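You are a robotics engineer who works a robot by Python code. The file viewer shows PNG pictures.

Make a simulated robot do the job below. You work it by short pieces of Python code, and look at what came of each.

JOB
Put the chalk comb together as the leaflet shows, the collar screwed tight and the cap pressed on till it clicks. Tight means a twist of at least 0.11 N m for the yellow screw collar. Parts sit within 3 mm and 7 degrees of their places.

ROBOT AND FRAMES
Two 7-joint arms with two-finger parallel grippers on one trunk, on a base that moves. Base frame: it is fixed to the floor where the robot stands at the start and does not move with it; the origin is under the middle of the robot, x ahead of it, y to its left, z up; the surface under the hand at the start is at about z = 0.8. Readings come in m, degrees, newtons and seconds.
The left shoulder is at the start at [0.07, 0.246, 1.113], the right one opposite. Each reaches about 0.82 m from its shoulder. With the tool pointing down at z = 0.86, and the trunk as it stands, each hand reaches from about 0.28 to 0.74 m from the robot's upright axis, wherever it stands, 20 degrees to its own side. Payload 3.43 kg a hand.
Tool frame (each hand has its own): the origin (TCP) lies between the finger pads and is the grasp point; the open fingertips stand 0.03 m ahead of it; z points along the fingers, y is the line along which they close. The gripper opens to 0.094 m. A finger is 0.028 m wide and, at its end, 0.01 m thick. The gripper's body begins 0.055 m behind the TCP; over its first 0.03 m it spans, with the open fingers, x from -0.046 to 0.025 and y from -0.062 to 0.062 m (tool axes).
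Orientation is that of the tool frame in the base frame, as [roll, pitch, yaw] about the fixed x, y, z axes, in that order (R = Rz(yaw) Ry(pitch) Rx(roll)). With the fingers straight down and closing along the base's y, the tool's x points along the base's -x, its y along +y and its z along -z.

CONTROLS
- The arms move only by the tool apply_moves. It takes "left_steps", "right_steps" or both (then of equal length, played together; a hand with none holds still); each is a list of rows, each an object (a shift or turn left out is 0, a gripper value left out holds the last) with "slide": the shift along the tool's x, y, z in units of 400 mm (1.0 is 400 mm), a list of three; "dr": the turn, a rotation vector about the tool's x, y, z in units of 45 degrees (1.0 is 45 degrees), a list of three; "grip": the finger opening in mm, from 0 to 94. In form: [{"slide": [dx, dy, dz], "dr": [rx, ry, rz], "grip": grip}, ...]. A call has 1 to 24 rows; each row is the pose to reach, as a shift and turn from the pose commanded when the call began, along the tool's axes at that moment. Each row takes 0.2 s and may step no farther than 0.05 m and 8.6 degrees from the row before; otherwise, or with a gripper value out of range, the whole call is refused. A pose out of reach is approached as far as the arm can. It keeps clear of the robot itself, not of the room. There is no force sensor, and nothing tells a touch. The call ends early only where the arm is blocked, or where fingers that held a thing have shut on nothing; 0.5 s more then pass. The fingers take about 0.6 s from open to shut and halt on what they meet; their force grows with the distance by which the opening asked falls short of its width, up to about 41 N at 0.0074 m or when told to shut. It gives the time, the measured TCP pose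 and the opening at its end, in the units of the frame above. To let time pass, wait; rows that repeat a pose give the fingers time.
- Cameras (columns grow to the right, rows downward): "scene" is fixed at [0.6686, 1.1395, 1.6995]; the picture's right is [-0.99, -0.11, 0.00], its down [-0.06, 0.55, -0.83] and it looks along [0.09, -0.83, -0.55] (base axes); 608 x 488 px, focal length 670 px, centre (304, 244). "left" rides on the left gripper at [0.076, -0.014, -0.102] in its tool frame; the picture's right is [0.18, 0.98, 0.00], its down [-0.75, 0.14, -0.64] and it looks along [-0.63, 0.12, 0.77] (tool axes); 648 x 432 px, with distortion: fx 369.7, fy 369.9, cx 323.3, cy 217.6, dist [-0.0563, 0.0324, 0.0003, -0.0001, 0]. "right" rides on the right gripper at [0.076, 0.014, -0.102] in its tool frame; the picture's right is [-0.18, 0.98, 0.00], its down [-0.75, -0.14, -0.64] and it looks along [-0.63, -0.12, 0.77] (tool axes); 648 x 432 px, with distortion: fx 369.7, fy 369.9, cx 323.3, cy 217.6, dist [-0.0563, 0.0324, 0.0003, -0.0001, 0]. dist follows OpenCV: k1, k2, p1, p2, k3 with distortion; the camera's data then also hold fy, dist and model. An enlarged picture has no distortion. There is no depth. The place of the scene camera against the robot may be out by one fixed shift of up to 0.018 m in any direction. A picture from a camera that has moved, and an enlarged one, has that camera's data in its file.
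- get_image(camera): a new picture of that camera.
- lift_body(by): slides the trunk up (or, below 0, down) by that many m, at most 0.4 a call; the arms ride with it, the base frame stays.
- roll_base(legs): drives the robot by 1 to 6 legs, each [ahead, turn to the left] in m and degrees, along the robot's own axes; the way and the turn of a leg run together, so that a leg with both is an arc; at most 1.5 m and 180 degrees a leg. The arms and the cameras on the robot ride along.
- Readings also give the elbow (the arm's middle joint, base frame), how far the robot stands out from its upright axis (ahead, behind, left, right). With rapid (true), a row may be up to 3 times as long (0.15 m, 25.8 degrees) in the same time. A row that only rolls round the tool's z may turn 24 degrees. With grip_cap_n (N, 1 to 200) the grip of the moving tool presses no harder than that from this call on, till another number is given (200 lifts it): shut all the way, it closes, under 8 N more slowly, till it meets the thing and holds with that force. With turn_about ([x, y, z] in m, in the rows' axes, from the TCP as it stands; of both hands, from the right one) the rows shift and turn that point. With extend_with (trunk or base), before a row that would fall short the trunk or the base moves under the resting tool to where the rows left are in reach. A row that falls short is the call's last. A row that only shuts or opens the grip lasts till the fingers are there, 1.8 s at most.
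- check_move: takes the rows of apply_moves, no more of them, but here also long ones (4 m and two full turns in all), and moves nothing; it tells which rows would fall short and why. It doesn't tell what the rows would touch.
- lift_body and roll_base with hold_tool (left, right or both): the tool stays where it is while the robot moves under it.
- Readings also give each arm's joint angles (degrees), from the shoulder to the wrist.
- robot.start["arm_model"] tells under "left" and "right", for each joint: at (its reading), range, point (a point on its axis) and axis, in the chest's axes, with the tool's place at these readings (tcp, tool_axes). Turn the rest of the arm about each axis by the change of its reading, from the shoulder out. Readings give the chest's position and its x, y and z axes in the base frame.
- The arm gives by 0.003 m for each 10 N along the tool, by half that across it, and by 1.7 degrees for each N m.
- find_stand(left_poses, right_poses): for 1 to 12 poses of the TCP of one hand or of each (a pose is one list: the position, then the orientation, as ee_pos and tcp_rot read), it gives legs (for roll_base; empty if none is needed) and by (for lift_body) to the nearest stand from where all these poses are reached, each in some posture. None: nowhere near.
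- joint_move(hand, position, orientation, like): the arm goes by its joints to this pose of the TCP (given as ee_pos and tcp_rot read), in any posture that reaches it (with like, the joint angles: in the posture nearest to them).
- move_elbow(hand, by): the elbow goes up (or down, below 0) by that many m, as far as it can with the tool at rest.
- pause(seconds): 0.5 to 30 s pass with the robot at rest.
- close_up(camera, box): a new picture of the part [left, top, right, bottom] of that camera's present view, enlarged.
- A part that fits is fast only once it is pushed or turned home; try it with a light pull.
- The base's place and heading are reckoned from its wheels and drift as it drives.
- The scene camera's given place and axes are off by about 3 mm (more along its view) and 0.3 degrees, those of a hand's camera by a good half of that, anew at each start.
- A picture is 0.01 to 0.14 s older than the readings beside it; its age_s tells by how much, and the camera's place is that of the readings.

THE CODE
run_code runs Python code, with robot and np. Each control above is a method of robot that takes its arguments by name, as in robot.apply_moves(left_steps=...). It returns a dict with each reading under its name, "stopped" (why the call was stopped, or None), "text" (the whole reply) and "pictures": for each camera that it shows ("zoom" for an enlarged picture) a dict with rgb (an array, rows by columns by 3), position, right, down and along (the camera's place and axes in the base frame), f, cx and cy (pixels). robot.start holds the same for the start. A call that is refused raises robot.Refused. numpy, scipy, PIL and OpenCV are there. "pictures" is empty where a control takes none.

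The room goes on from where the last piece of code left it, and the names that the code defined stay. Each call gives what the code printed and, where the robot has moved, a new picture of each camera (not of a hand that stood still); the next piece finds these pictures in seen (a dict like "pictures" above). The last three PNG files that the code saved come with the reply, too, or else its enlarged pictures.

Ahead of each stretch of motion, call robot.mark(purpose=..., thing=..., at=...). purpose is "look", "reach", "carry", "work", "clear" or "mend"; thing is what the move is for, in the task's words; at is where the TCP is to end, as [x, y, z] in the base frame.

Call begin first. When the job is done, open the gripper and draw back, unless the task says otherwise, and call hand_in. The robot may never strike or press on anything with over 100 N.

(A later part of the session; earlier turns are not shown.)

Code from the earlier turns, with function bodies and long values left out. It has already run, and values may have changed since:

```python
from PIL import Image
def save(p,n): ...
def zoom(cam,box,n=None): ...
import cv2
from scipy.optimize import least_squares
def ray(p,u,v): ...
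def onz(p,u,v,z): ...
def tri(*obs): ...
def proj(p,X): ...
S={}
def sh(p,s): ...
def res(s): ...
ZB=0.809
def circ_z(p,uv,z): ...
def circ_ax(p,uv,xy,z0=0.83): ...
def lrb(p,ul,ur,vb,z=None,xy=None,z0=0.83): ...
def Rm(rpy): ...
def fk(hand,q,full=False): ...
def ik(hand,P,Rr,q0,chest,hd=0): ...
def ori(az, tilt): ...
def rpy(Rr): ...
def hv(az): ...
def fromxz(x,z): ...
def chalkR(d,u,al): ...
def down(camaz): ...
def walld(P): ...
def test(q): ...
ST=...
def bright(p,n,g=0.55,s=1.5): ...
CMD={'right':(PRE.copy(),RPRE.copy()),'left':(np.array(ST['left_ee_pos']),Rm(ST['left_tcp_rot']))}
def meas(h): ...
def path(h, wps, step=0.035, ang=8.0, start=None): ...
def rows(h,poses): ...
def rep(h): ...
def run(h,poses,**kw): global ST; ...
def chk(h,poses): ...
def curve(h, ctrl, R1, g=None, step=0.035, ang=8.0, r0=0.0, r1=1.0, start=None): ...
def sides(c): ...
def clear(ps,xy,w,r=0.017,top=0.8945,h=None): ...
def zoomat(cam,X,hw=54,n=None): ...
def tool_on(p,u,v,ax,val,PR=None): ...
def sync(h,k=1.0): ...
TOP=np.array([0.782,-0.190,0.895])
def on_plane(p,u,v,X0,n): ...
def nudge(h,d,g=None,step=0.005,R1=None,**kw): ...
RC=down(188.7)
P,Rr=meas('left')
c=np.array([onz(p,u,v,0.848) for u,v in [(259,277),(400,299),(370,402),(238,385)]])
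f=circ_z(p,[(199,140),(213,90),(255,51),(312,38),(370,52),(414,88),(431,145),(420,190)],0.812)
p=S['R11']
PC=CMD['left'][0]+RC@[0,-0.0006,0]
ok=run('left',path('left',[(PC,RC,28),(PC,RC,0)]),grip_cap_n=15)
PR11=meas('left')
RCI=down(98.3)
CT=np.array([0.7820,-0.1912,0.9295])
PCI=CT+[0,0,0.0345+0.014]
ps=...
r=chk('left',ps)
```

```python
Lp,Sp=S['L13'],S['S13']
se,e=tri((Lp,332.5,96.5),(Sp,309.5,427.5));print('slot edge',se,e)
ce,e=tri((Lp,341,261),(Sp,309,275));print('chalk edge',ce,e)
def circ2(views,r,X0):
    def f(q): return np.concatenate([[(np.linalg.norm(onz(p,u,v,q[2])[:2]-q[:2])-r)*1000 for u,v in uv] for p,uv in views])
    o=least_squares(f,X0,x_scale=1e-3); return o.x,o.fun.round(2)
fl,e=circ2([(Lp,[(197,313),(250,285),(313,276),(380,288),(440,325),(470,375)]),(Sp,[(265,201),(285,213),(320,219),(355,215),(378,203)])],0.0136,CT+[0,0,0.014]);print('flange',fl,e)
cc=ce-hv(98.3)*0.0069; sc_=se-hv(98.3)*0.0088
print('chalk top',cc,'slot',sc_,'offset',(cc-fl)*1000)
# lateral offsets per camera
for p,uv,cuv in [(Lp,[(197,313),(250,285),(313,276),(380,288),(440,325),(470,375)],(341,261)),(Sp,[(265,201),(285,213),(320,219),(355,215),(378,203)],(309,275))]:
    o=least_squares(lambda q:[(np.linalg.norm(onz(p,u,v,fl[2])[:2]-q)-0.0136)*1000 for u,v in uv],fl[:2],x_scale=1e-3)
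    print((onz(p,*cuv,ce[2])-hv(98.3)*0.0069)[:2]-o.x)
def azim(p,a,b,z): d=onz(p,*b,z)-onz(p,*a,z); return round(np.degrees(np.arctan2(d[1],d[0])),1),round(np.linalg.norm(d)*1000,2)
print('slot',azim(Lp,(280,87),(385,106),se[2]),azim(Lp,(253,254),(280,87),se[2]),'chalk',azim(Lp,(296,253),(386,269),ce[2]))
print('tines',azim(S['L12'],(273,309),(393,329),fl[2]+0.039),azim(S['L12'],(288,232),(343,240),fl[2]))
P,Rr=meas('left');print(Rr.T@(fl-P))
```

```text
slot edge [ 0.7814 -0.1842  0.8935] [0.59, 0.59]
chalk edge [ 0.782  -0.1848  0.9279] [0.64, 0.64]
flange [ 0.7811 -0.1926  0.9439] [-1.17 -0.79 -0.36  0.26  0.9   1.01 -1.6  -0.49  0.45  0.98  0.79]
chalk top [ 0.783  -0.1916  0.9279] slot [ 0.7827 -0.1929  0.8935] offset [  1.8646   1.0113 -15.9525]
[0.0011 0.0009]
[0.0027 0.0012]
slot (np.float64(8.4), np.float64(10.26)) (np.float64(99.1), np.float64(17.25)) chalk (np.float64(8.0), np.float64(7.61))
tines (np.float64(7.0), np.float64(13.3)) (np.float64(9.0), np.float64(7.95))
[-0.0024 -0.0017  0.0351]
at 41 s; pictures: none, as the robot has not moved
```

```python
def circle(c,r,n=60):
    th=np.linspace(0,2*np.pi,n); return np.array(c)+np.stack([r*np.cos(th),r*np.sin(th),0*th],1)
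def rect(c,az,l,w): return np.array([np.array(c)+hv(az)*l/2*a+hv(az+90)*w/2*b for a,b in[(1,1),(1,-1),(-1,-1),(-1,1),(1,1)]])
def overlay(p,polys,n,s=1.6,g=0.75,crop=None):
    im=cv2.resize((255*(p['rgb']/255.)**g).astype(np.uint8),None,fx=s,fy=s,interpolation=cv2.INTER_CUBIC)
    for Q in polys:
        q=((proj(p,Q)+0.5)*s-0.5)*16; cv2.polylines(im,[q.astype(np.int32)],False,(0,255,0),1,cv2.LINE_AA,4)
    if crop: im=im[int(crop[1]*s):int(crop[3]*s),int(crop[0]*s):int(crop[2]*s)]
    Image.fromarray(im).save(n)
for p,uv,cuv,n in [(Lp,[(197,313),(250,285),(313,276),(380,288),(440,325),(470,375)],(341,261),'a.png'),(Sp,[(265,201),(285,213),(320,219),(355,215),(378,203)],(309,275),'b.png')]:
    o=least_squares(lambda q:[(np.linalg.norm(onz(p,u,v,fl[2])[:2]-q)-0.0136)*1000 for u,v in uv],fl[:2],x_scale=1e-3)
    f_=np.r_[o.x,fl[2]]; c_=onz(p,*cuv,ce[2])-hv(98.3)*0.0069; print(f_,c_,o.fun)
    pol=[circle(f_,0.0136),circle(f_+[0,0,0.014],0.0109),rect(f_+[0,0,0.014],98.3,0.0175,0.0102),rect(f_+[0,0,0.039],98.3,0.0132,0.0132),rect(c_,98.3,0.0145,0.0075),rect(c_-[0,0,0.0344],98.3,0.0145,0.0075)]
    overlay(p,pol,n)
    if n=='a.png': overlay(S['L12'],pol,'c.png')
```

```text
[ 0.7825 -0.1926  0.9439] [ 0.7836 -0.1917  0.9279] [-0.0129 -0.0065 -0.053   0.0274  0.1359 -0.1281]
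[ 0.7797 -0.1926  0.9439] [ 0.7823 -0.1914  0.9279] [-0.4701  0.1031  0.3007  0.1511 -0.4892]
at 41 s; pictures: a.png, c.png, b.png
```

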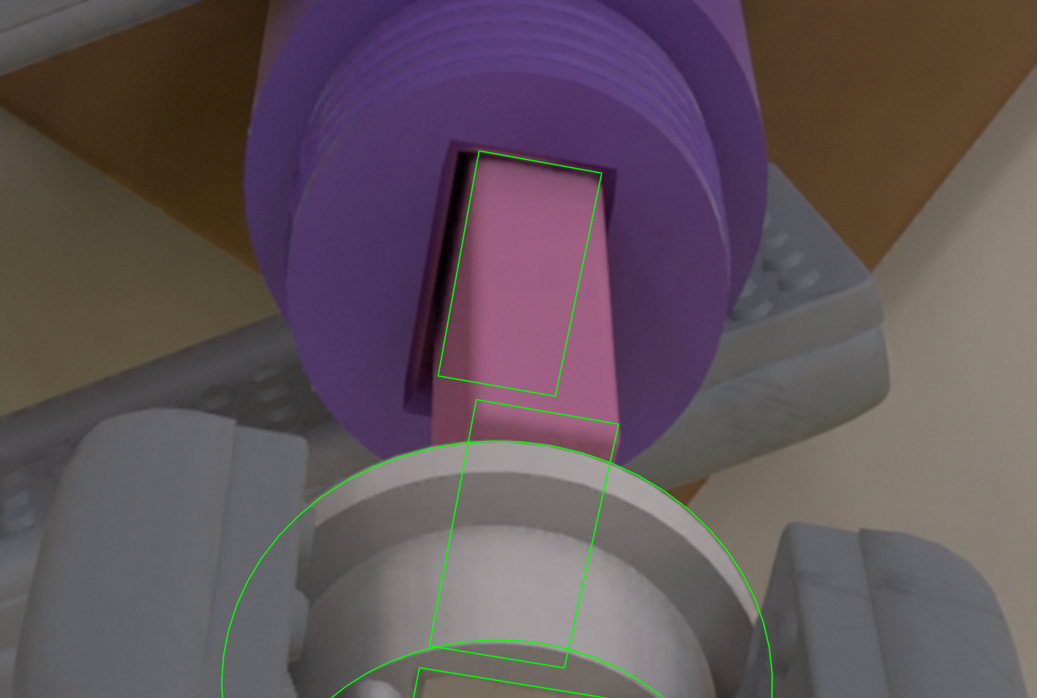

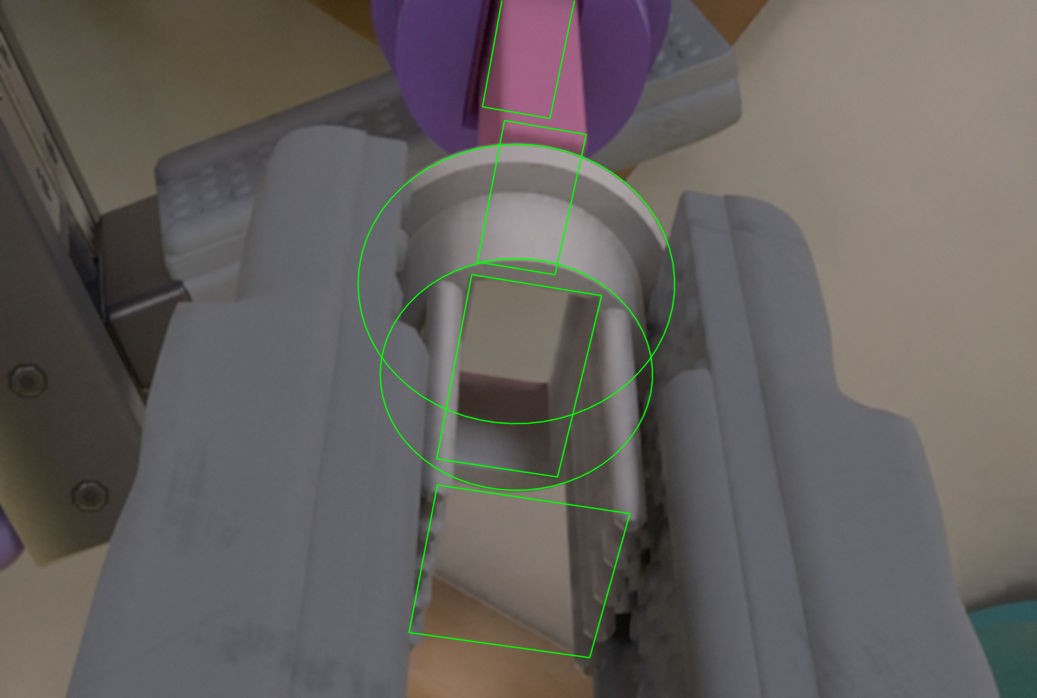

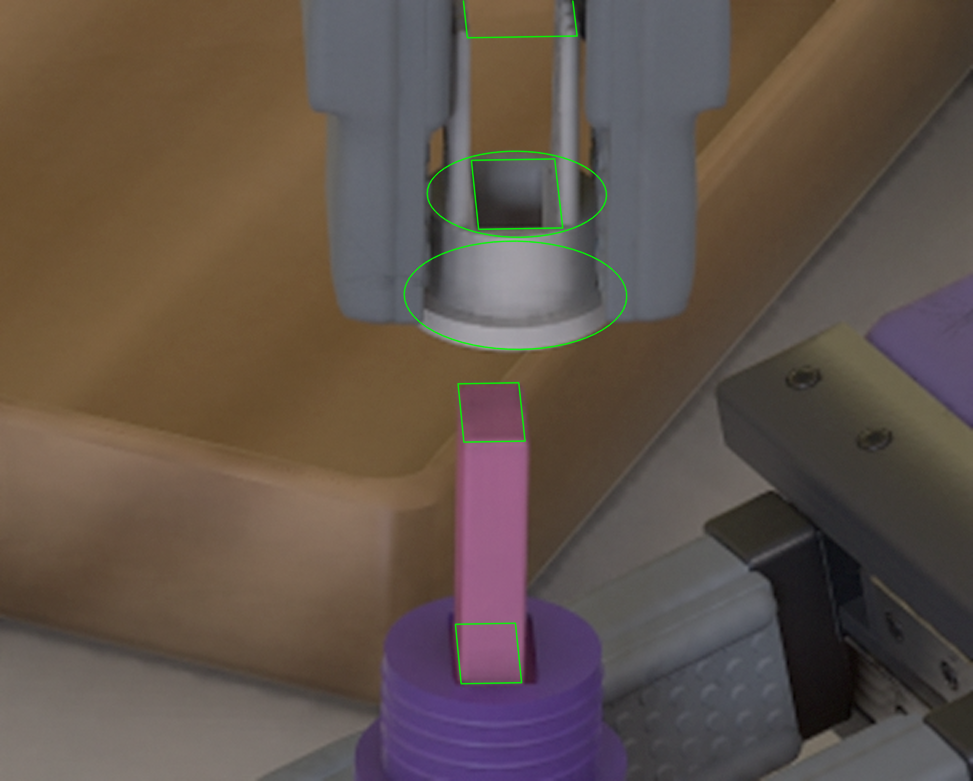

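```python
print(Lp['age_s'],Sp['age_s'])
nudge('left',[1.9,1.0,-13],step=0.005)
S['L14']=zoom('left',[262,100,390,196],'a.png')
S['S14']=zoomat('scene',CT+[0,0,0.0],26,'b.png')
```

```text
0.116 0.089
left t 42.1 pos [ 0.7829 -0.1903  0.9657] err mm [-1.  -0.1  0.7] deg [-0.01  0.1  -0.1 ] w 0.0204 q [133.0, -14.0, 35.9, 72.7, 1.2, -73.8, -2.5] elb [0.6154, 0.0709, 1.2868] chest [0.293, -0.0078, 1.1142] stopped None
at 42 s; pictures: scene, left, a.png, b.png
```

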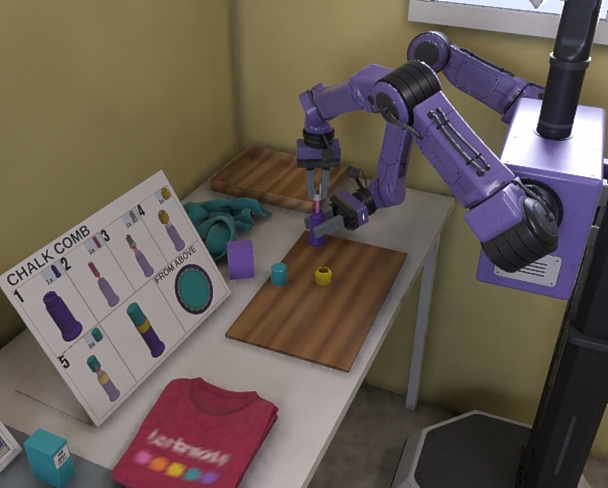

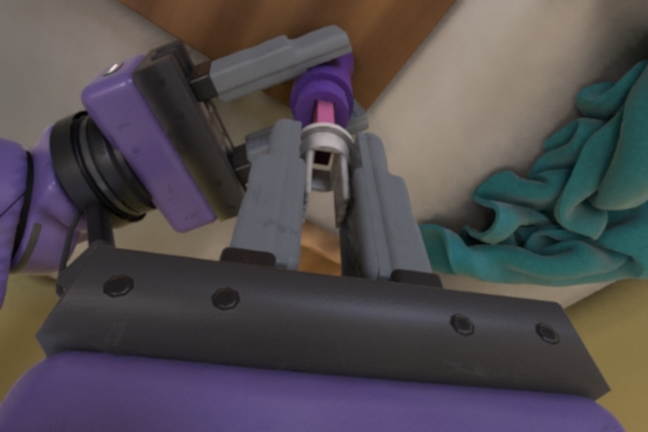

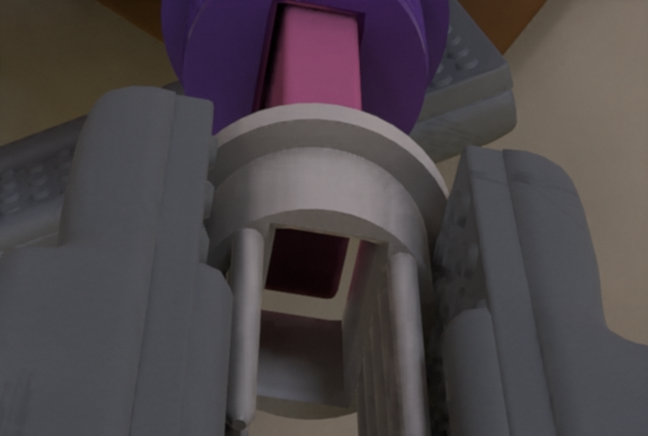

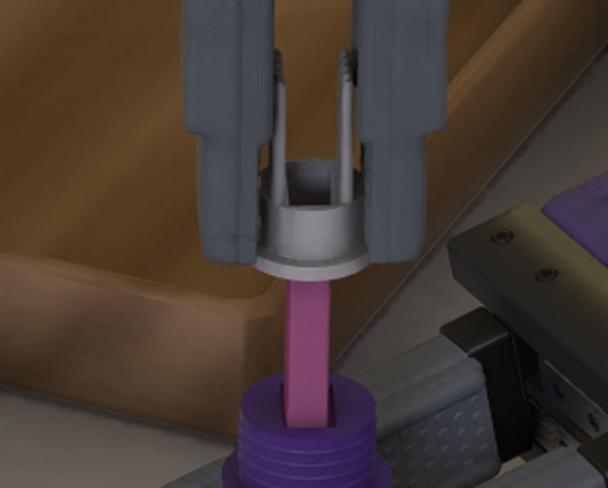

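```python
robot.mark(purpose='work',thing='grey comb',at=(CMD['left'][0]-[0,0,0.037]).tolist())
nudge('left',[0,0,-8],step=0.003)
S['L15']=zoom('left',[262,100,390,196],'a.png')
S['S15']=zoomat('scene',CT+[0,0,0.0],26,'b.png')
S['R15']=zoom('right',[160,0,420,170],'c.png')
```

```text
left t 43.1 pos [ 0.7826 -0.1902  0.9574] err mm [-1.3  0.   0.4] deg [-0.   0.  -0.1] w 0.0204 q [132.3, -14.4, 35.5, 72.8, 0.7, -72.6, -2.7] elb [0.6146, 0.0695, 1.2831] chest [0.2929, -0.0078, 1.1142] stopped None
at 43 s; pictures: scene, left, a.png, b.png, c.png
```

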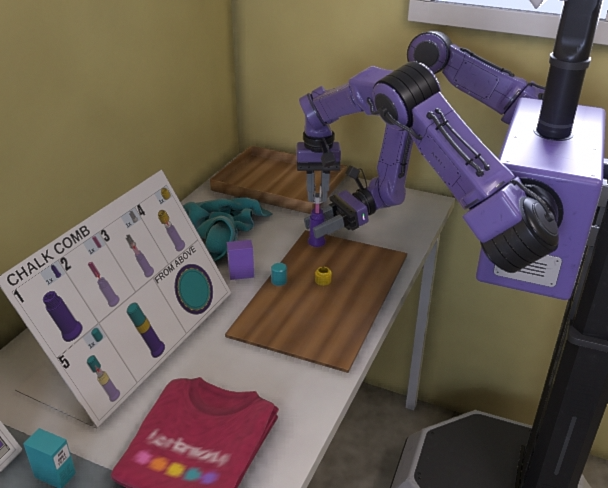

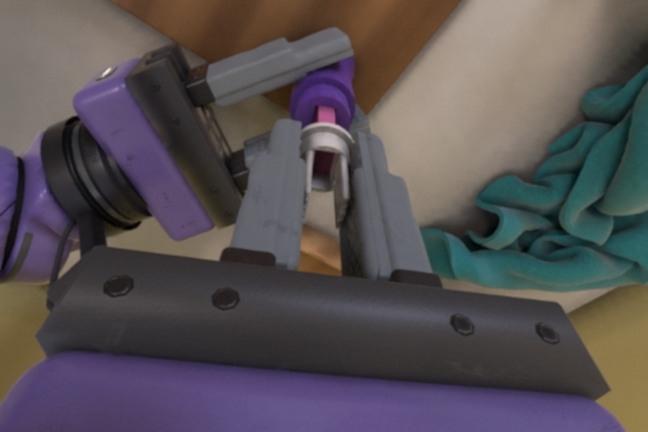

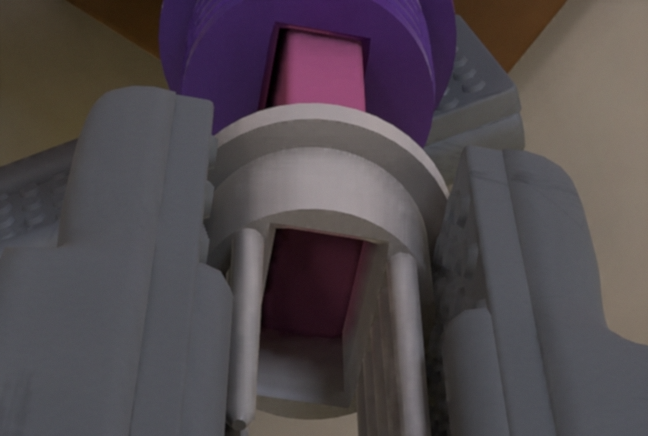

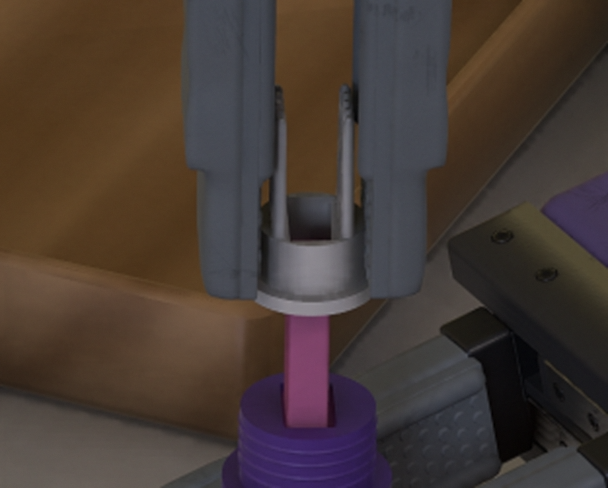

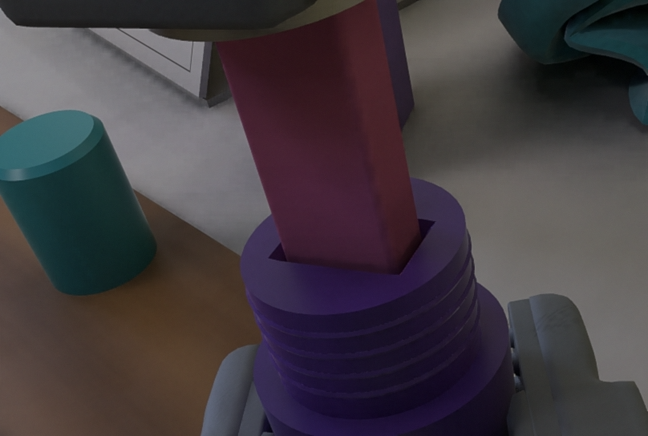

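```python
P0=CMD['left'][0]
run('left',path('left',[(P0+[0,-0.0004,-0.025],RCI,0,0.007),(P0+[0,-0.0005,-0.031],RCI,0,0.003)]))
S['L16']=zoom('left',[234,94,414,234],'a.png')
S['S16']=zoomat('scene',CT+[0,0,-0.02],26,'b.png')
S['R16']=zoom('right',[160,0,420,170],'c.png')
```

```text
left t 44.6 pos [ 0.7833 -0.1915  0.9289] err mm [-0.6 -0.8  2.9] deg [ 0.11 -0.08 -0.1 ] w 0.0204 q [128.3, -13.5, 36.7, 73.2, -5.1, -69.6, -1.2] elb [0.6289, 0.0688, 1.2666] chest [0.2925, -0.0076, 1.1137] stopped None
at 45 s; pictures: scene, left, a.png, b.png, c.png
```

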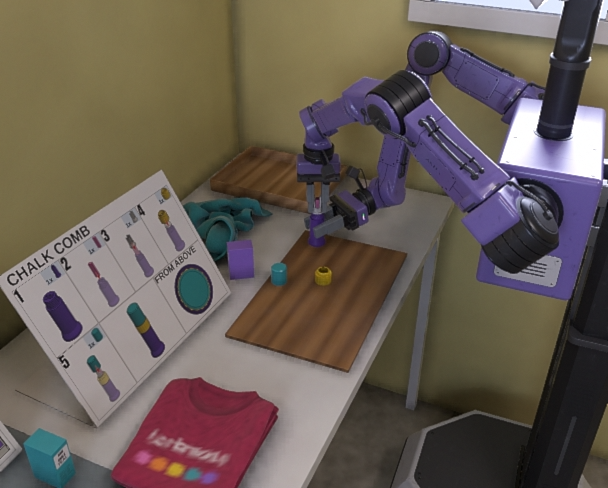

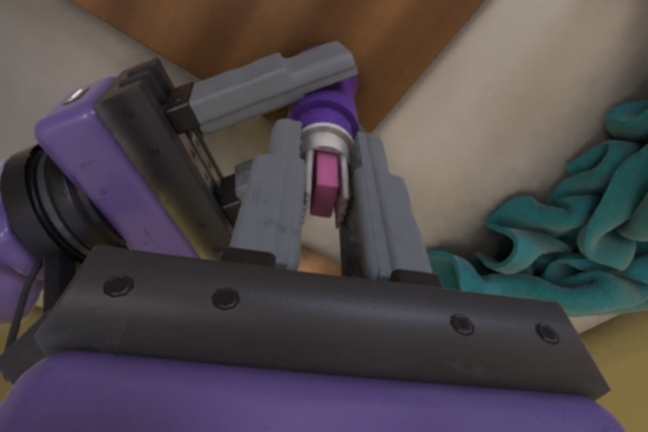

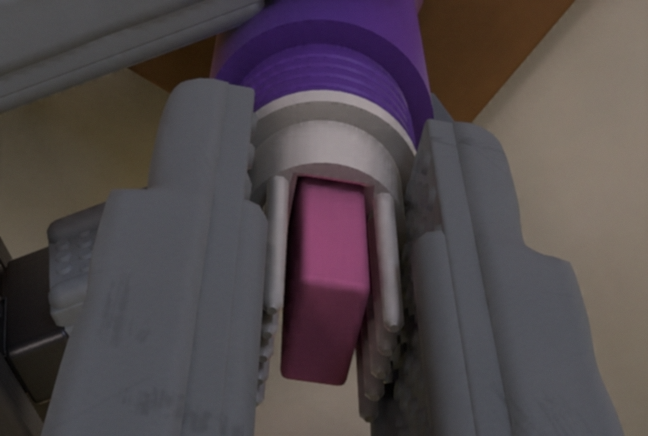

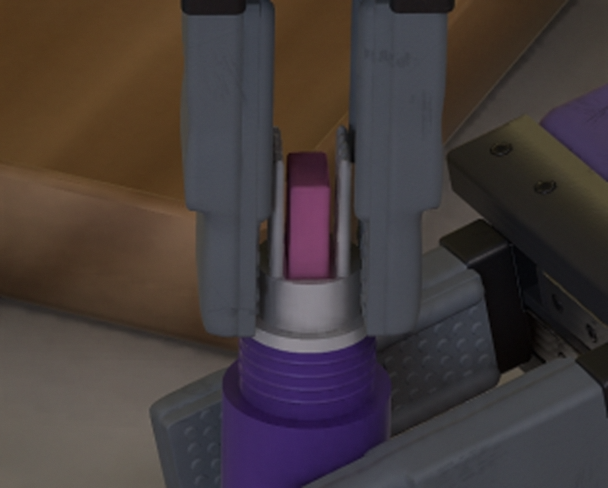

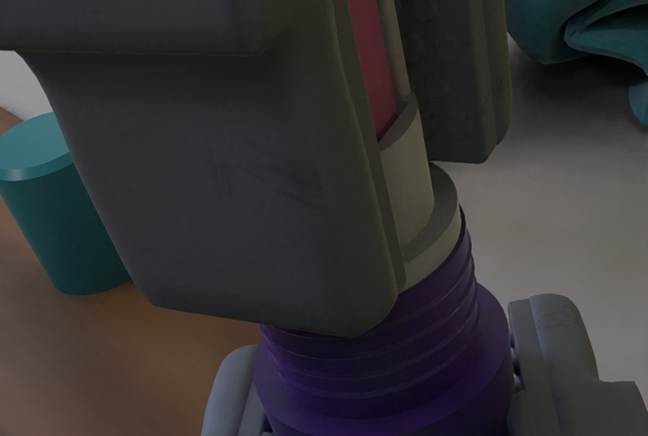

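```python
AX=CMD['left'][0].copy()
COL=np.array([0.7536,-0.0385,ZB]); AZ0=260; RK=down(AZ0)
P0=CMD['left'][0]+[0,0,0.0025]
robot.mark(purpose='clear',thing='grey comb',at=(P0+[0,0,0.055]).tolist())
ok=run('left',path('left',[(P0,RCI,40),(P0,RCI,46),(P0+[0,0,0.052],RCI,56,0.018)]))
S['L17']=zoomat('left',TOP+[0,0,0.02],70,'b.png');PR17=meas('left')
robot.mark(purpose='reach',thing='yellow screw collar',at=(COL+[0,0,0.036]).tolist())
ps=curve('left',[CMD['left'][0]+[0,0.03,0.025],COL+[0,0.0,0.19],COL+[0,0,0.075]],RK,56,step=0.02,ang=8.3,r0=0.0,r1=0.85)
r=chk('left',ps); print(len(ps))
rc=meas('right')[0]+meas('right')[1]@[0.09,0.014,-0.11]
print(min(np.linalg.norm(P+Rr@[0.09,-0.014,-0.11]-rc) for P,Rr,g in ps),min(np.linalg.norm(P+Rr@[0.09,-0.014,-0.11]-CT) for P,Rr,g in ps))
if ok and 'every row' in r['text']: run('left',ps)
S['L18']=zoomat('left',COL+[0,0,0.02],72,'a.png')
S['S18']=zoomat('scene',COL+[0,0,0.03],34,'c.png')
```

```text
left t 46.1 pos [ 0.7824 -0.1905  0.9805] err mm [-1.5  0.2  0. ] deg [ 0.11 -0.08 -0.1 ] w 0.055 q [133.1, -12.0, 38.9, 72.1, -1.0, -76.8, 0.4] elb [0.6175, 0.0783, 1.2854] chest [0.2929, -0.0078, 1.1136] stopped None
every row is in reach
22
0.13743365355802079 0.09420081905860354
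left t 50.9 pos [ 0.7507 -0.0382  0.8841] err mm [-2.9  0.3  0.1] deg [-0.02 -0.1   0.1 ] w 0.055 q [146.4, -13.3, 18.4, 109.0, 11.2, -40.7, 127.6] elb [0.5813, 0.0941, 1.3295] chest [0.293, -0.0079, 1.1135] stopped None
at 51 s; pictures: scene, left, b.png, a.png, c.png
```

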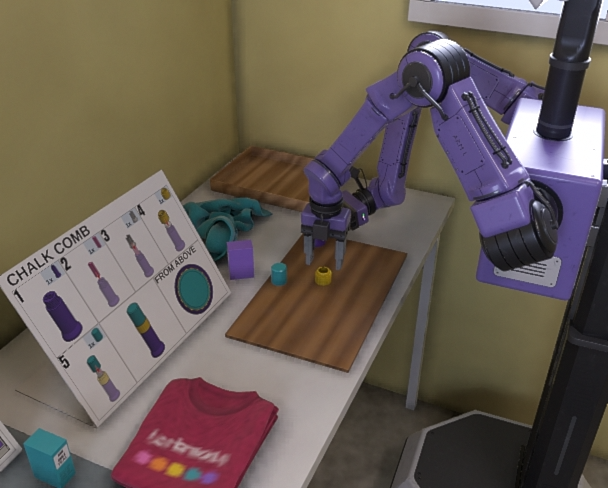

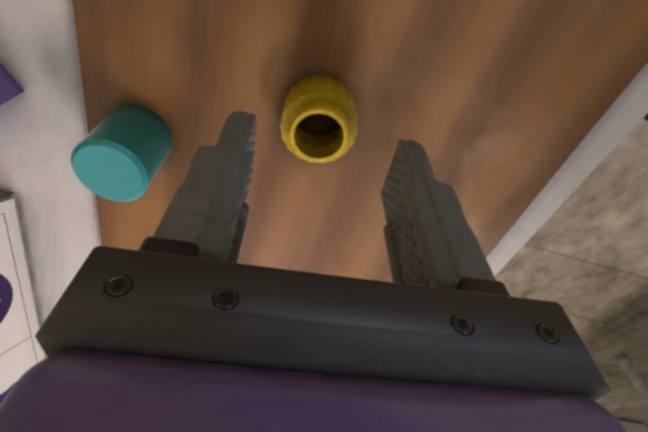

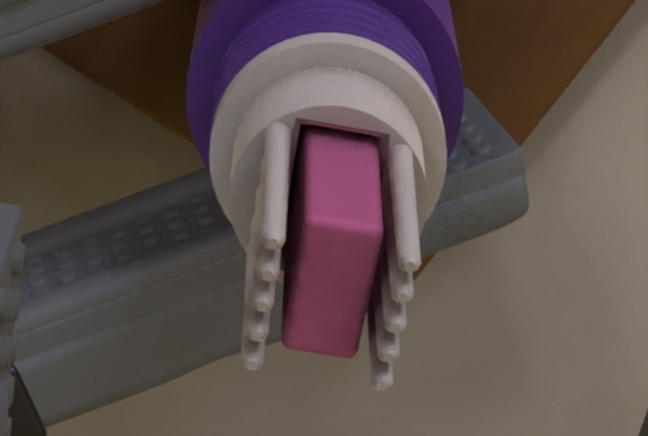

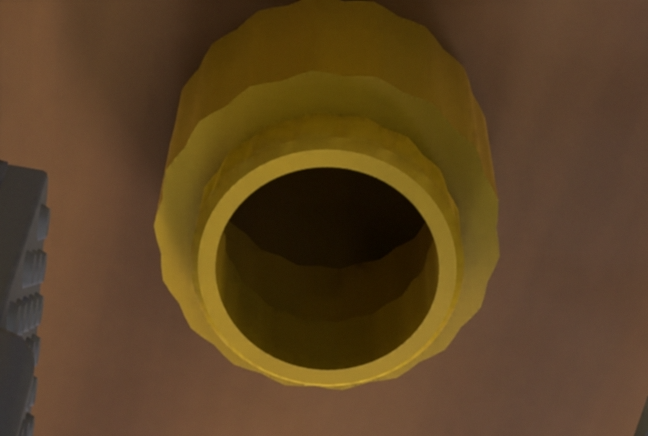

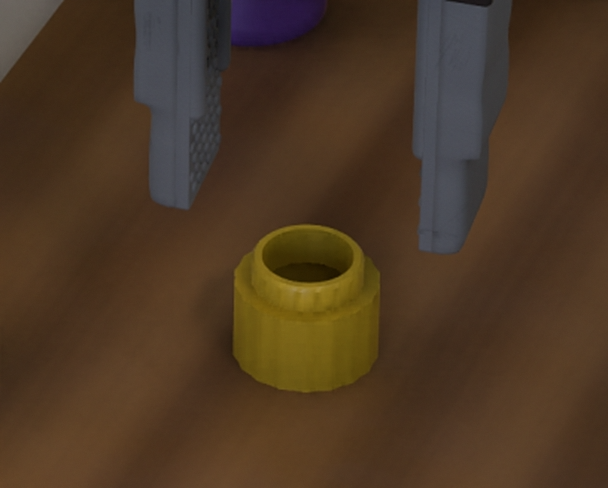

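```python
from scipy.ndimage import map_coordinates,gaussian_filter
def edgefit(p,c,r,win=0.0008,arcs=((0,360),),it=3,fixr=False):
    im=gaussian_filter(np.sqrt(p['rgb'].astype(float)),(1,1,0)); c=np.array(c,float)
    th=np.radians(np.concatenate([np.arange(a,b,4) for a,b in arcs]))
    for _ in range(it):
        pts=[]
        for t in th:
            rr=r+np.linspace(-win,win,41); Q=c+np.outer(rr,[np.cos(t),np.sin(t),0]); q=proj(p,Q)
            prof=np.stack([map_coordinates(im[...,k],[q[:,1],q[:,0]],order=1,mode='nearest') for k in range(3)],1)
            g=np.linalg.norm(np.gradient(prof,axis=0),axis=1); pts.append(Q[np.argmax(gaussian_filter(g,1.5))][:2])
        pts=np.array(pts)
        o=least_squares(lambda q:(np.linalg.norm(pts-q[:2],axis=1)-(r if fixr else q[2]))*1000,[*c[:2],r],loss='soft_l1',f_scale=0.08,x_scale=1e-3)
        c[:2]=o.x[:2]; r=r if fixr else o.x[2]
    return c,r,round(float(np.median(abs(o.fun))),3)
p=S['L18'];P,Rr=meas('left')
f=circ_z(p,[(216,265),(240,205),(328,167),(410,200),(439,268),(410,337),(328,370),(245,335)],0.837)[0]
c,r,e=edgefit(p,[*f[:2],0.837],f[2]);print(c,r,e,Rr.T@(c-P)); ct=Rr.T@(c-P)
print(edgefit(p,c,0.0132,win=0.0005))
for t in ([-0.014,-0.0283,0.03],[-0.014,0.0283,0.03]): print(proj(S['S18'],P+Rr@t))
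print(proj(S['S18'],c))
p=S['L17']
f=circ_z(p,[(210,160),(240,85),(327,44),(410,82),(445,170)],0.8975)[0];print(edgefit(p,[*f[:2],0.8975],0.0136,win=0.0004,arcs=((10,190),)))
c=np.array([onz(p,u,v,0.9335) for u,v in [(272,243),(409,264),(382,384),(252,364)]]); print(c.mean(0)); sides(c)
```

```text
[ 0.7536 -0.0371  0.837 ] 0.011174023264876288 0.005 [-0.0016 -0.0026  0.0471]
(array([ 0.7536, -0.0369,  0.837 ]), np.float64(0.013141758787001807), 0.062)
[[191.6577 211.5082]]
[[419.3452 249.9764]]
[[306.4707 257.6436]]
(array([ 0.7825, -0.191 ,  0.8975]), np.float64(0.0137013067158786), 0.079)
[ 0.7827 -0.191   0.9335]
   13.21 9.5
   13.24 -81.2
   13.19 -171.1
   13.12 98.9
at 51 s; pictures: none, as the robot has not moved
```

```python
P0=CMD['left'][0]+RK@[ct[0],ct[1]+0.0007,0]; PK=np.r_[P0[:2],0.845]
run('left',path('left',[(np.r_[P0[:2],0.872],RK,52,0.015),(np.r_[P0[:2],0.851],RK,47,0.012),(PK,RK,47,0.006)]))
p=S['L19']=zoomat('left',COL+[0,0,0.02],90,'a.png');P,Rr=meas('left')
c,r,e=edgefit(p,np.r_[(P+Rr@[0,-0.0007,0])[:2],0.837],0.0112,win=0.0012,it=5,fixr=True);c,r,e=edgefit(p,c,0.0112,win=0.0005);print(c,r,e,Rr.T@(c-P))
overlay(p,[circle(c,r)],'a.png',1)
S['S19']=zoomat('scene',COL+[0,0,0.02],28,'b.png')
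for t in ([-0.014,-0.024,0.03],[-0.014,0.024,0.03]): print(proj(S['S19'],P+Rr@t))
print(proj(S['S19'],c))
```

```text
left t 52.1 pos [ 0.7551 -0.0356  0.8445] err mm [-0.7  1.7 -0.5] deg [-0.03 -0.2   0.1 ] w 0.0486 q [140.2, -15.0, 16.4, 107.4, 10.0, -35.2, 125.2] elb [0.5957, 0.0781, 1.3067] chest [0.2929, -0.0078, 1.1135] stopped None
[ 0.7551 -0.0374  0.837 ] 0.011532223252351098 0.309 [ 0.0018 -0.0003  0.0075]
[[164.0289 336.2007]]
[[394.7951 376.828 ]]
[[299.9249 221.1438]]
at 52 s; pictures: scene, left, a.png, b.png
```

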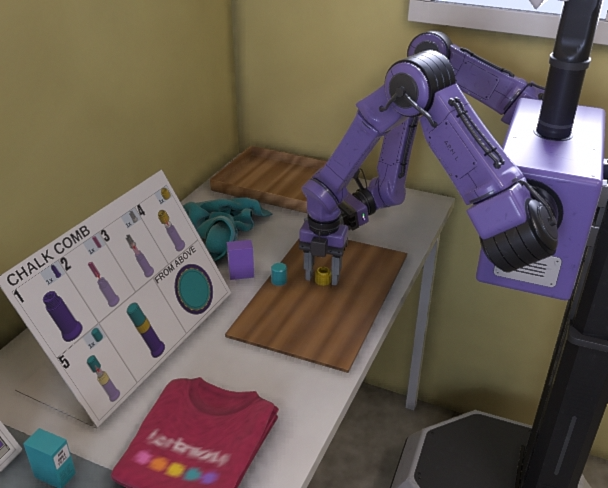

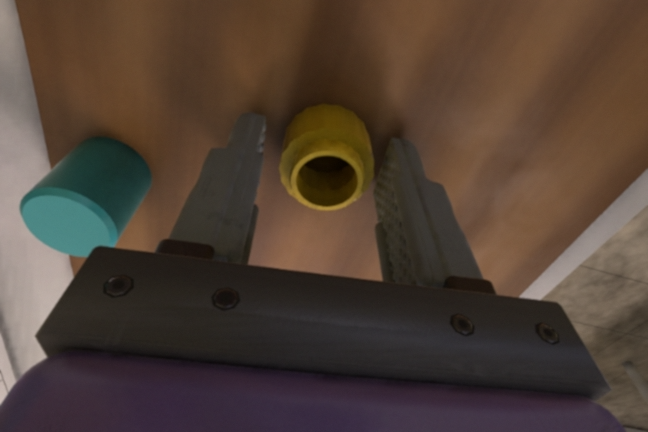

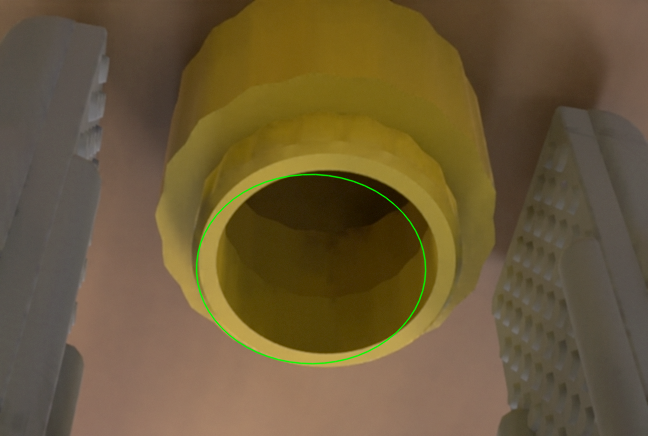

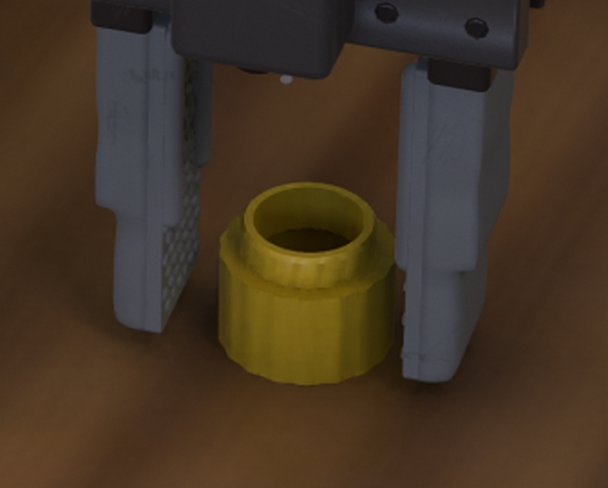

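```python
f=circ_z(p,[(216,262),(245,200),(328,169),(408,198),(437,262),(405,326),(327,353),(248,326)],0.837)[0]
c,r,e=edgefit(p,[*f[:2],0.837],f[2],win=0.0005);ct=Rr.T@(c-P);print(c,r,e,ct)
print(tool_on(p,105,28,2,0.03),tool_on(p,555,107,2,0.03))
```

```text
[ 0.7535 -0.0384  0.837 ] 0.011069549691771059 0.025 [0.003  0.0011 0.0075]
[ 0.0135 -0.0247  0.03  ] [0.0134 0.025  0.03  ]
at 52 s; pictures: none, as the robot has not moved
```

```python
P,Rr=meas('left')
for pp,(Pq,Rq) in [(S['L19'],(P,Rr)),(S['L17'],PR17),(S['L11'],PR11),(robot.start['pictures']['left'],(np.array(robot.start['left_ee_pos']),Rm(robot.start['left_tcp_rot'])))]:
    print(Rq.T@(pp['position']-Pq),Rq.T@pp['right'],Rq.T@pp['down'],Rq.T@pp['along'])
```

```text
[ 0.0769 -0.0139 -0.1023] [0.1843 0.9829 0.0011] [-0.7531  0.1419 -0.6424] [-0.6316  0.1176  0.7664]
[ 0.0771 -0.0146 -0.102 ] [ 0.1862  0.9825 -0.0006] [-0.7508  0.1419 -0.645 ] [-0.6337  0.1205  0.7642]
[ 0.0762 -0.0121 -0.1043] [0.1851 0.9827 0.0018] [-0.7537  0.1431 -0.6414] [-0.6306  0.1174  0.7672]
[ 0.0765 -0.0136 -0.1024] [0.1848 0.9828 0.0011] [-0.7541  0.1424 -0.6412] [-0.6303  0.1176  0.7674]
at 52 s; pictures: none, as the robot has not moved
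```

```python
CAMP=np.array([0.0776,-0.01405,-0.1023]); CAMA={'right':[0.1843,0.9829,0.0011],'down':[-0.7531,0.1419,-0.6424],'along':[-0.6316,0.1176,0.7664]}
FL=np.diag([1.,-1,-1])
def tc(p):
    # picture with the camera placed in the left tool's frame (y and z flipped so z is up)
    q=dict(p); q['position']=FL@CAMP
    for k,v in CAMA.items(): q[k]=FL@np.array(v)
    return q
def rimtool(p,uv,r,z0):
    q=tc(p); f=circ_z(q,uv,-z0)[0]; c,rr,e=edgefit(q,[*f[:2],-z0],f[2],win=0.0005)
    return FL@c*1000,round(rr*1000,2),e,FL@(q['position']+(c-q['position'])*r/rr)*1000
print(rimtool(S['L19'],[(216,262),(245,200),(328,169),(408,198),(437,262),(405,326),(327,353),(248,326)],0.0112,0.009))
PK=CMD['left'][0]+RK@[0.0024,0.0012,0.0006]
run('left',path('left',[(PK,RK,43)]))
S['L20']=zoom('left',[234,100,414,220],'a.png')
S['S20']=zoomat('scene',COL+[0,0,0.02],28,'b.png')
```

```text
(array([2.6398, 1.1661, 9.    ]), np.float64(11.23), 0.013, array([2.8379, 1.1259, 8.7058]))
left t 52.8 pos [ 0.7538 -0.039   0.8455] err mm [-0.4  0.4  1.1] deg [-0.03 -0.2   0.1 ] w 0.0429 q [140.2, -15.4, 16.7, 107.3, 10.2, -35.2, 125.6] elb [0.5977, 0.0752, 1.307] chest [0.2928, -0.0078, 1.1135] stopped None
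at 53 s; pictures: scene, left, a.png, b.png
```

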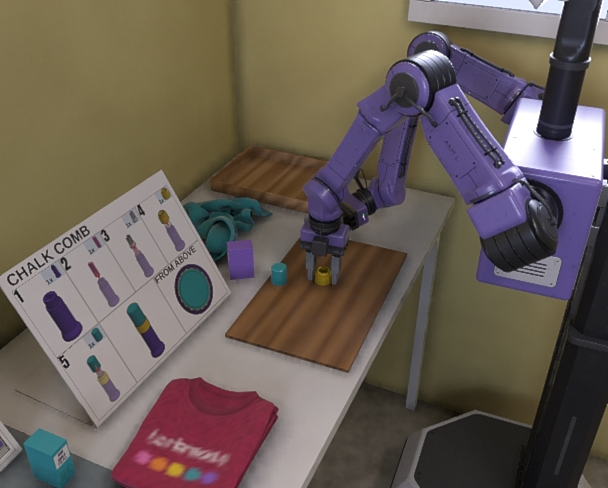

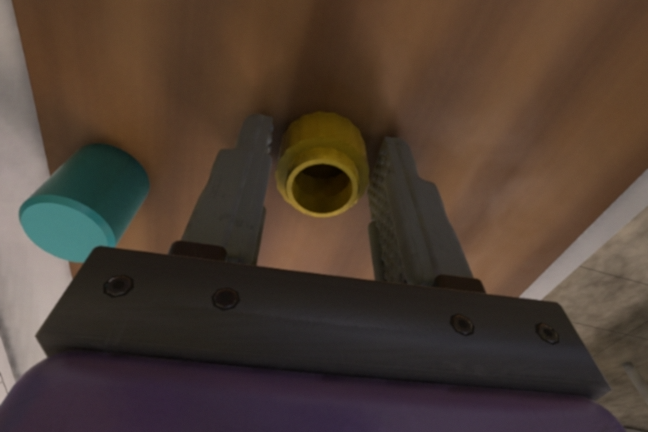

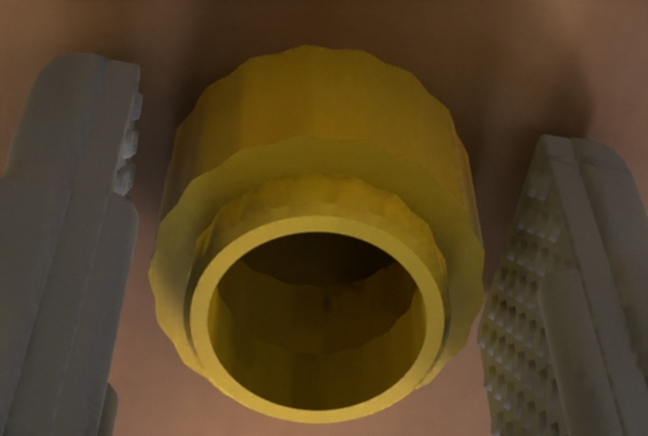

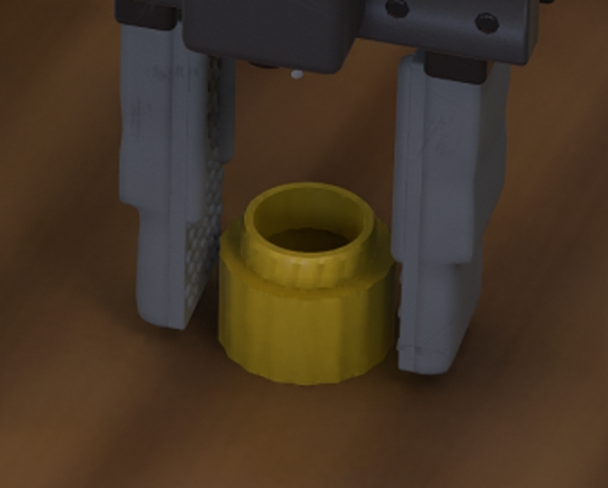

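```python
UV=[(207,322),(238,261),(320,232),(398,260),(427,322),(395,384),(318,410),(240,384)]
print(rimtool(S['L20'],UV,0.0112,0.0085))
ok=run('left',path('left',[(PK,RK,0)]),grip_cap_n=15)
S['L21']=zoom('left',[234,100,414,220]); print(rimtool(S['L21'],UV,0.0112,0.0085))
PKI=np.array([0.7832,-0.1912,0.9825])
ps=curve('left',[PK+[0,0,0.15],PKI+[-0.012,0.07,0.045],PKI+[0,0,0.006]],RK,0,step=0.02)+[(PKI,RK,0)]
r=chk('left',ps)
if ok and 0.032<ST['left_gripper_width']<0.038 and 'every row' in r['text']:
    robot.mark(purpose='carry',thing='yellow screw collar',at=[0.783,-0.191,0.92])
    run('left',ps)
    S['L22']=zoom('left',[234,100,414,220]); print(rimtool(S['L22'],UV,0.0112,0.0085))
    S['L22b']=zoom('left',[244,50,404,220],'a.png')
    S['S22']=zoomat('scene',CT+[0,0,0.005],32,'b.png')
    S['R22']=zoom('right',[160,0,420,170],'c.png')
```

```text
(array([-0.6052, -0.0113,  8.5   ]), np.float64(11.23), 0.022, array([-0.3932, -0.0494,  8.1997]))
left t 53.8 pos [ 0.7537 -0.0391  0.8453] err mm [-0.5  0.3  0.9] deg [-0.03 -0.2   0.1 ] w 0.0355 q [140.2, -15.4, 16.7, 107.3, 10.2, -35.2, 125.6] elb [0.5977, 0.0752, 1.307] chest [0.2929, -0.0078, 1.1135] stopped None
(array([-0.8149,  0.3516,  8.5   ]), np.float64(11.26), 0.024, array([-0.3823,  0.2721,  7.8888]))
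every row is in reach
left t 57.3 pos [ 0.7817 -0.1921  0.9821] err mm [-1.5 -0.9 -0.4] deg [-0.03 -0.2   0.1 ] w 0.0355 q [135.6, -15.6, 34.5, 71.6, 5.8, -75.8, 158.3] elb [0.606, 0.068, 1.2912] chest [0.2942, -0.0088, 1.1114] stopped None
(array([-0.7608,  0.3628,  8.5   ]), np.float64(11.31), 0.024, array([-0.0243,  0.2273,  7.4585]))
at 57 s; pictures: scene, left, a.png, b.png, c.png
```

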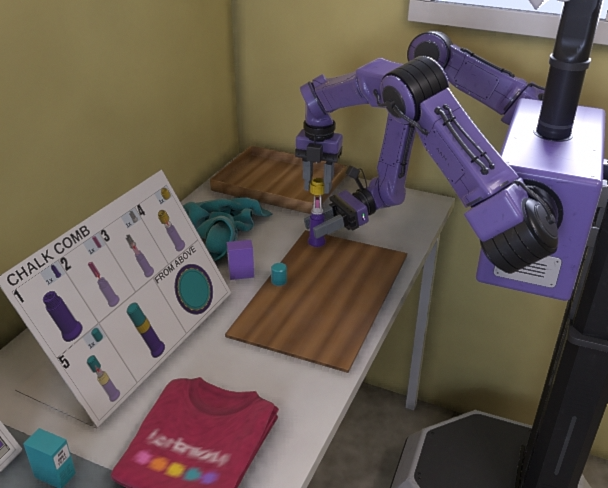

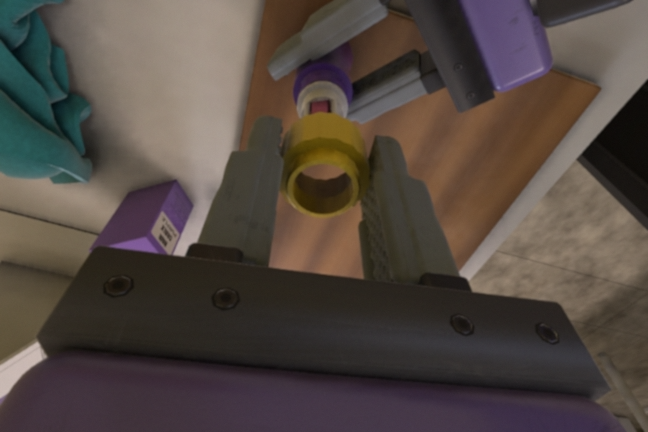

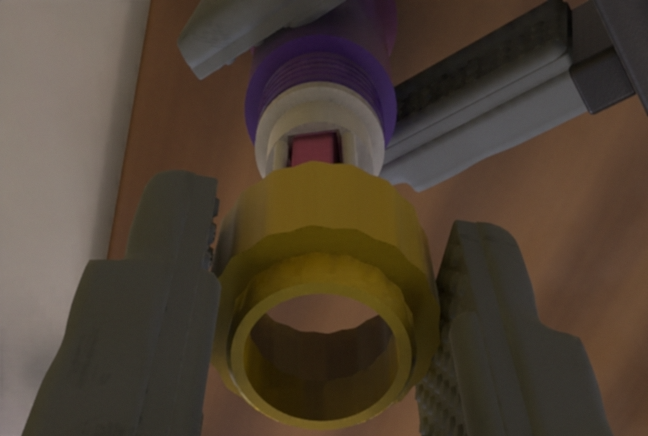

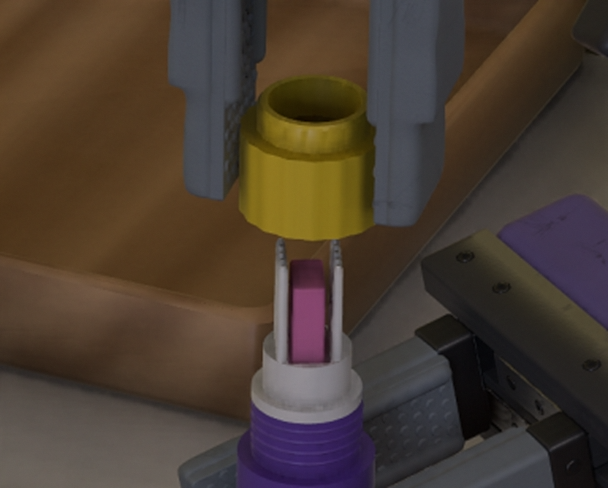

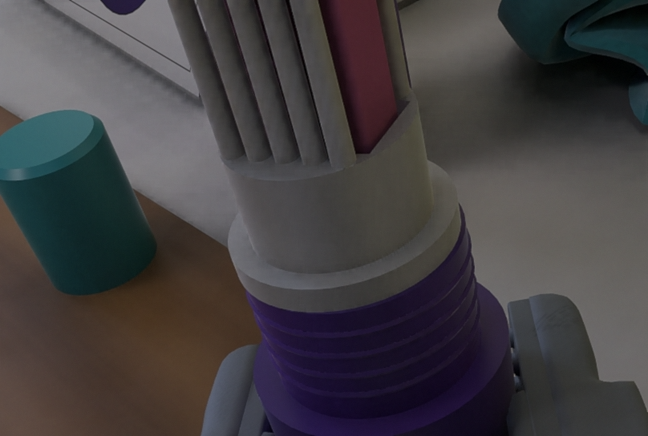

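```python
Sp=S['S22']
def cen(p,c): return (p,*proj(p,c)[0])
f=circ_z(S['L22'],UV,0.974)[0]; a=edgefit(S['L22'],[*f[:2],0.974],f[2],win=0.0005)
f=lrb(Sp,267,358,123,0.974); b=edgefit(Sp,[*f[:2],0.974],f[2],win=0.0007,arcs=((0,180),),fixr=True); print(a,b,f)
K,e=tri(cen(S['L22'],a[0]),cen(Sp,b[0]));print('collar',K,e)
Lq=S['L22b']
f=circ_z(Lq,[(256,150),(270,105),(320,82),(368,104),(385,150)],0.8945)[0]; a2=edgefit(Lq,[*f[:2],0.8945],0.0136,win=0.0005,arcs=((195,335),),fixr=True)
f=lrb(Sp,251,363,424,0.8945); b2=edgefit(Sp,[*f[:2],0.8945],0.0136,win=0.0007,arcs=((10,170),),fixr=True); print(a2,b2,f)
F,e=tri(cen(Lq,a2[0]),cen(Sp,b2[0]));print('flange',F,e,'offset',(F-K)*1000)
overlay(Lq,[circle(a[0],a[1]),circle(a2[0],a2[1])],'a.png');overlay(Sp,[circle(b[0],b[1]),circle(b2[0],b2[1]),circle(b[0]-[0,0,0.028],0.018)],'b.png')
```

```text
(array([ 0.7825, -0.1888,  0.974 ]), np.float64(0.011318485437471906), 0.022) (array([ 0.7811, -0.1938,  0.974 ]), np.float64(0.01083871529358224), 0.14) [ 0.7815 -0.1933  0.0108]
collar [ 0.7817 -0.1903  0.976 ] [0.81, 0.81]
(array([ 0.7832, -0.1874,  0.8945]), 0.0136, 0.042) (array([ 0.7818, -0.1904,  0.8945]), 0.0136, 0.069) [ 0.7816 -0.1903  0.0137]
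flange [ 0.7824 -0.1881  0.896 ] [0.72, 0.72] offset [  0.7276   2.1918 -80.027 ]
at 57 s; pictures: a.png, b.png
```

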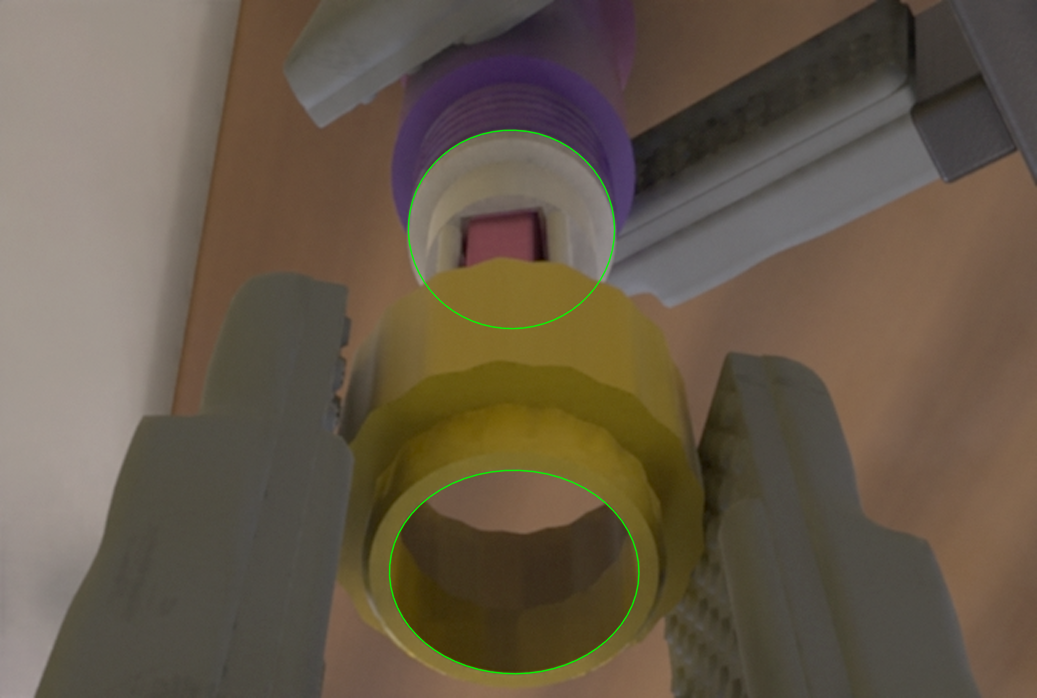

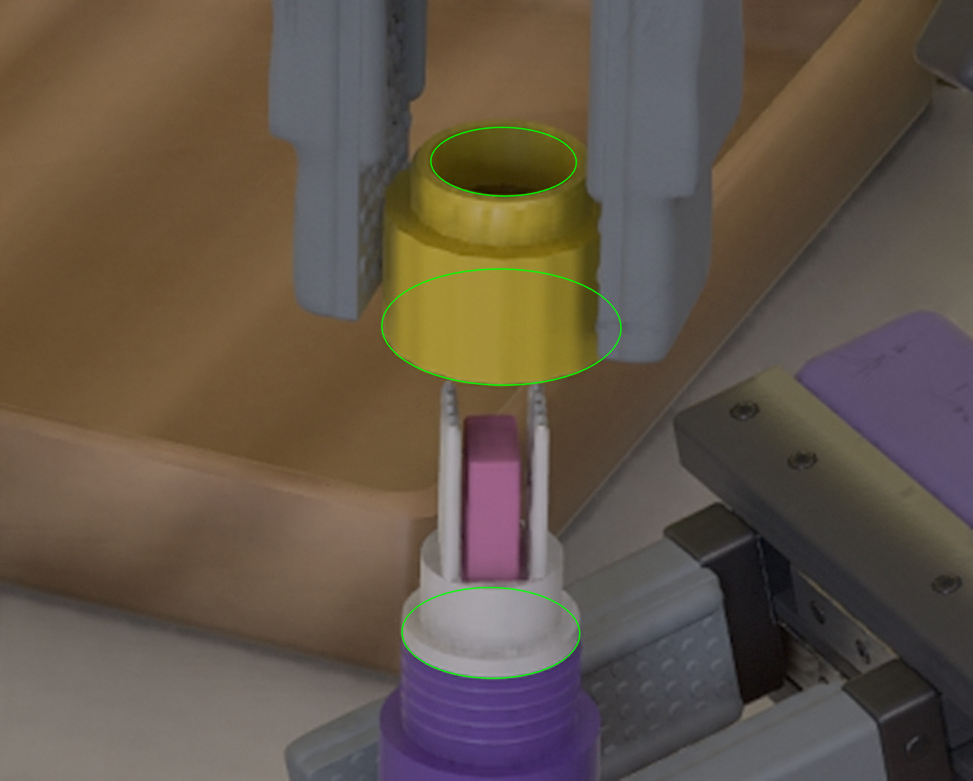

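```python
P0=CMD['left'][0]+[0.0007,0.002,0]
run('left',path('left',[(P0-[0,0,0.007],RK,0,0.008),(P0-[0,0,0.029],RK,0,0.006)]))
S['L23']=zoom('left',[234,100,414,220],'a.png')
S['L23b']=zoom('left',[262,60,382,140])
S['S23']=zoomat('scene',CT+[0,0,-0.005],28,'b.png')
S['R23']=zoom('right',[140,0,420,170],'c.png')
def collar_off(Lk,Lf,Sp,dz):
    z=0.974+dz
    f=circ_z(Lk,UV,z)[0]; a=edgefit(Lk,[*f[:2],z],f[2],win=0.0005)
    b=edgefit(Sp,[0.7818,-0.1915,z],0.011,win=0.0009,fixr=True,it=5)
    K,e=tri(cen(Lk,a[0]),cen(Sp,b[0]))
    return K,a,b
K,a,b=collar_off(S['L23'],S['L23b'],S['S23'],-0.029);print(K,a,b)
overlay(S['S23'],[circle(b[0],b[1])],'b.png')
```

```text
left t 58.6 pos [ 0.7829 -0.1884  0.9538] err mm [-1.   0.8  0.3] deg [-0.03 -0.2   0.1 ] w 0.0355 q [133.7, -16.3, 32.9, 73.1, 4.2, -71.2, 156.5] elb [0.6075, 0.0628, 1.2857] chest [0.2942, -0.0091, 1.1114] stopped None
[ 0.7826 -0.188   0.948 ] (array([ 0.783 , -0.1858,  0.945 ]), np.float64(0.0113757819390049), 0.024) (array([ 0.7825, -0.1933,  0.945 ]), 0.011, 0.207)
at 59 s; pictures: scene, left, a.png, c.png, b.png
```

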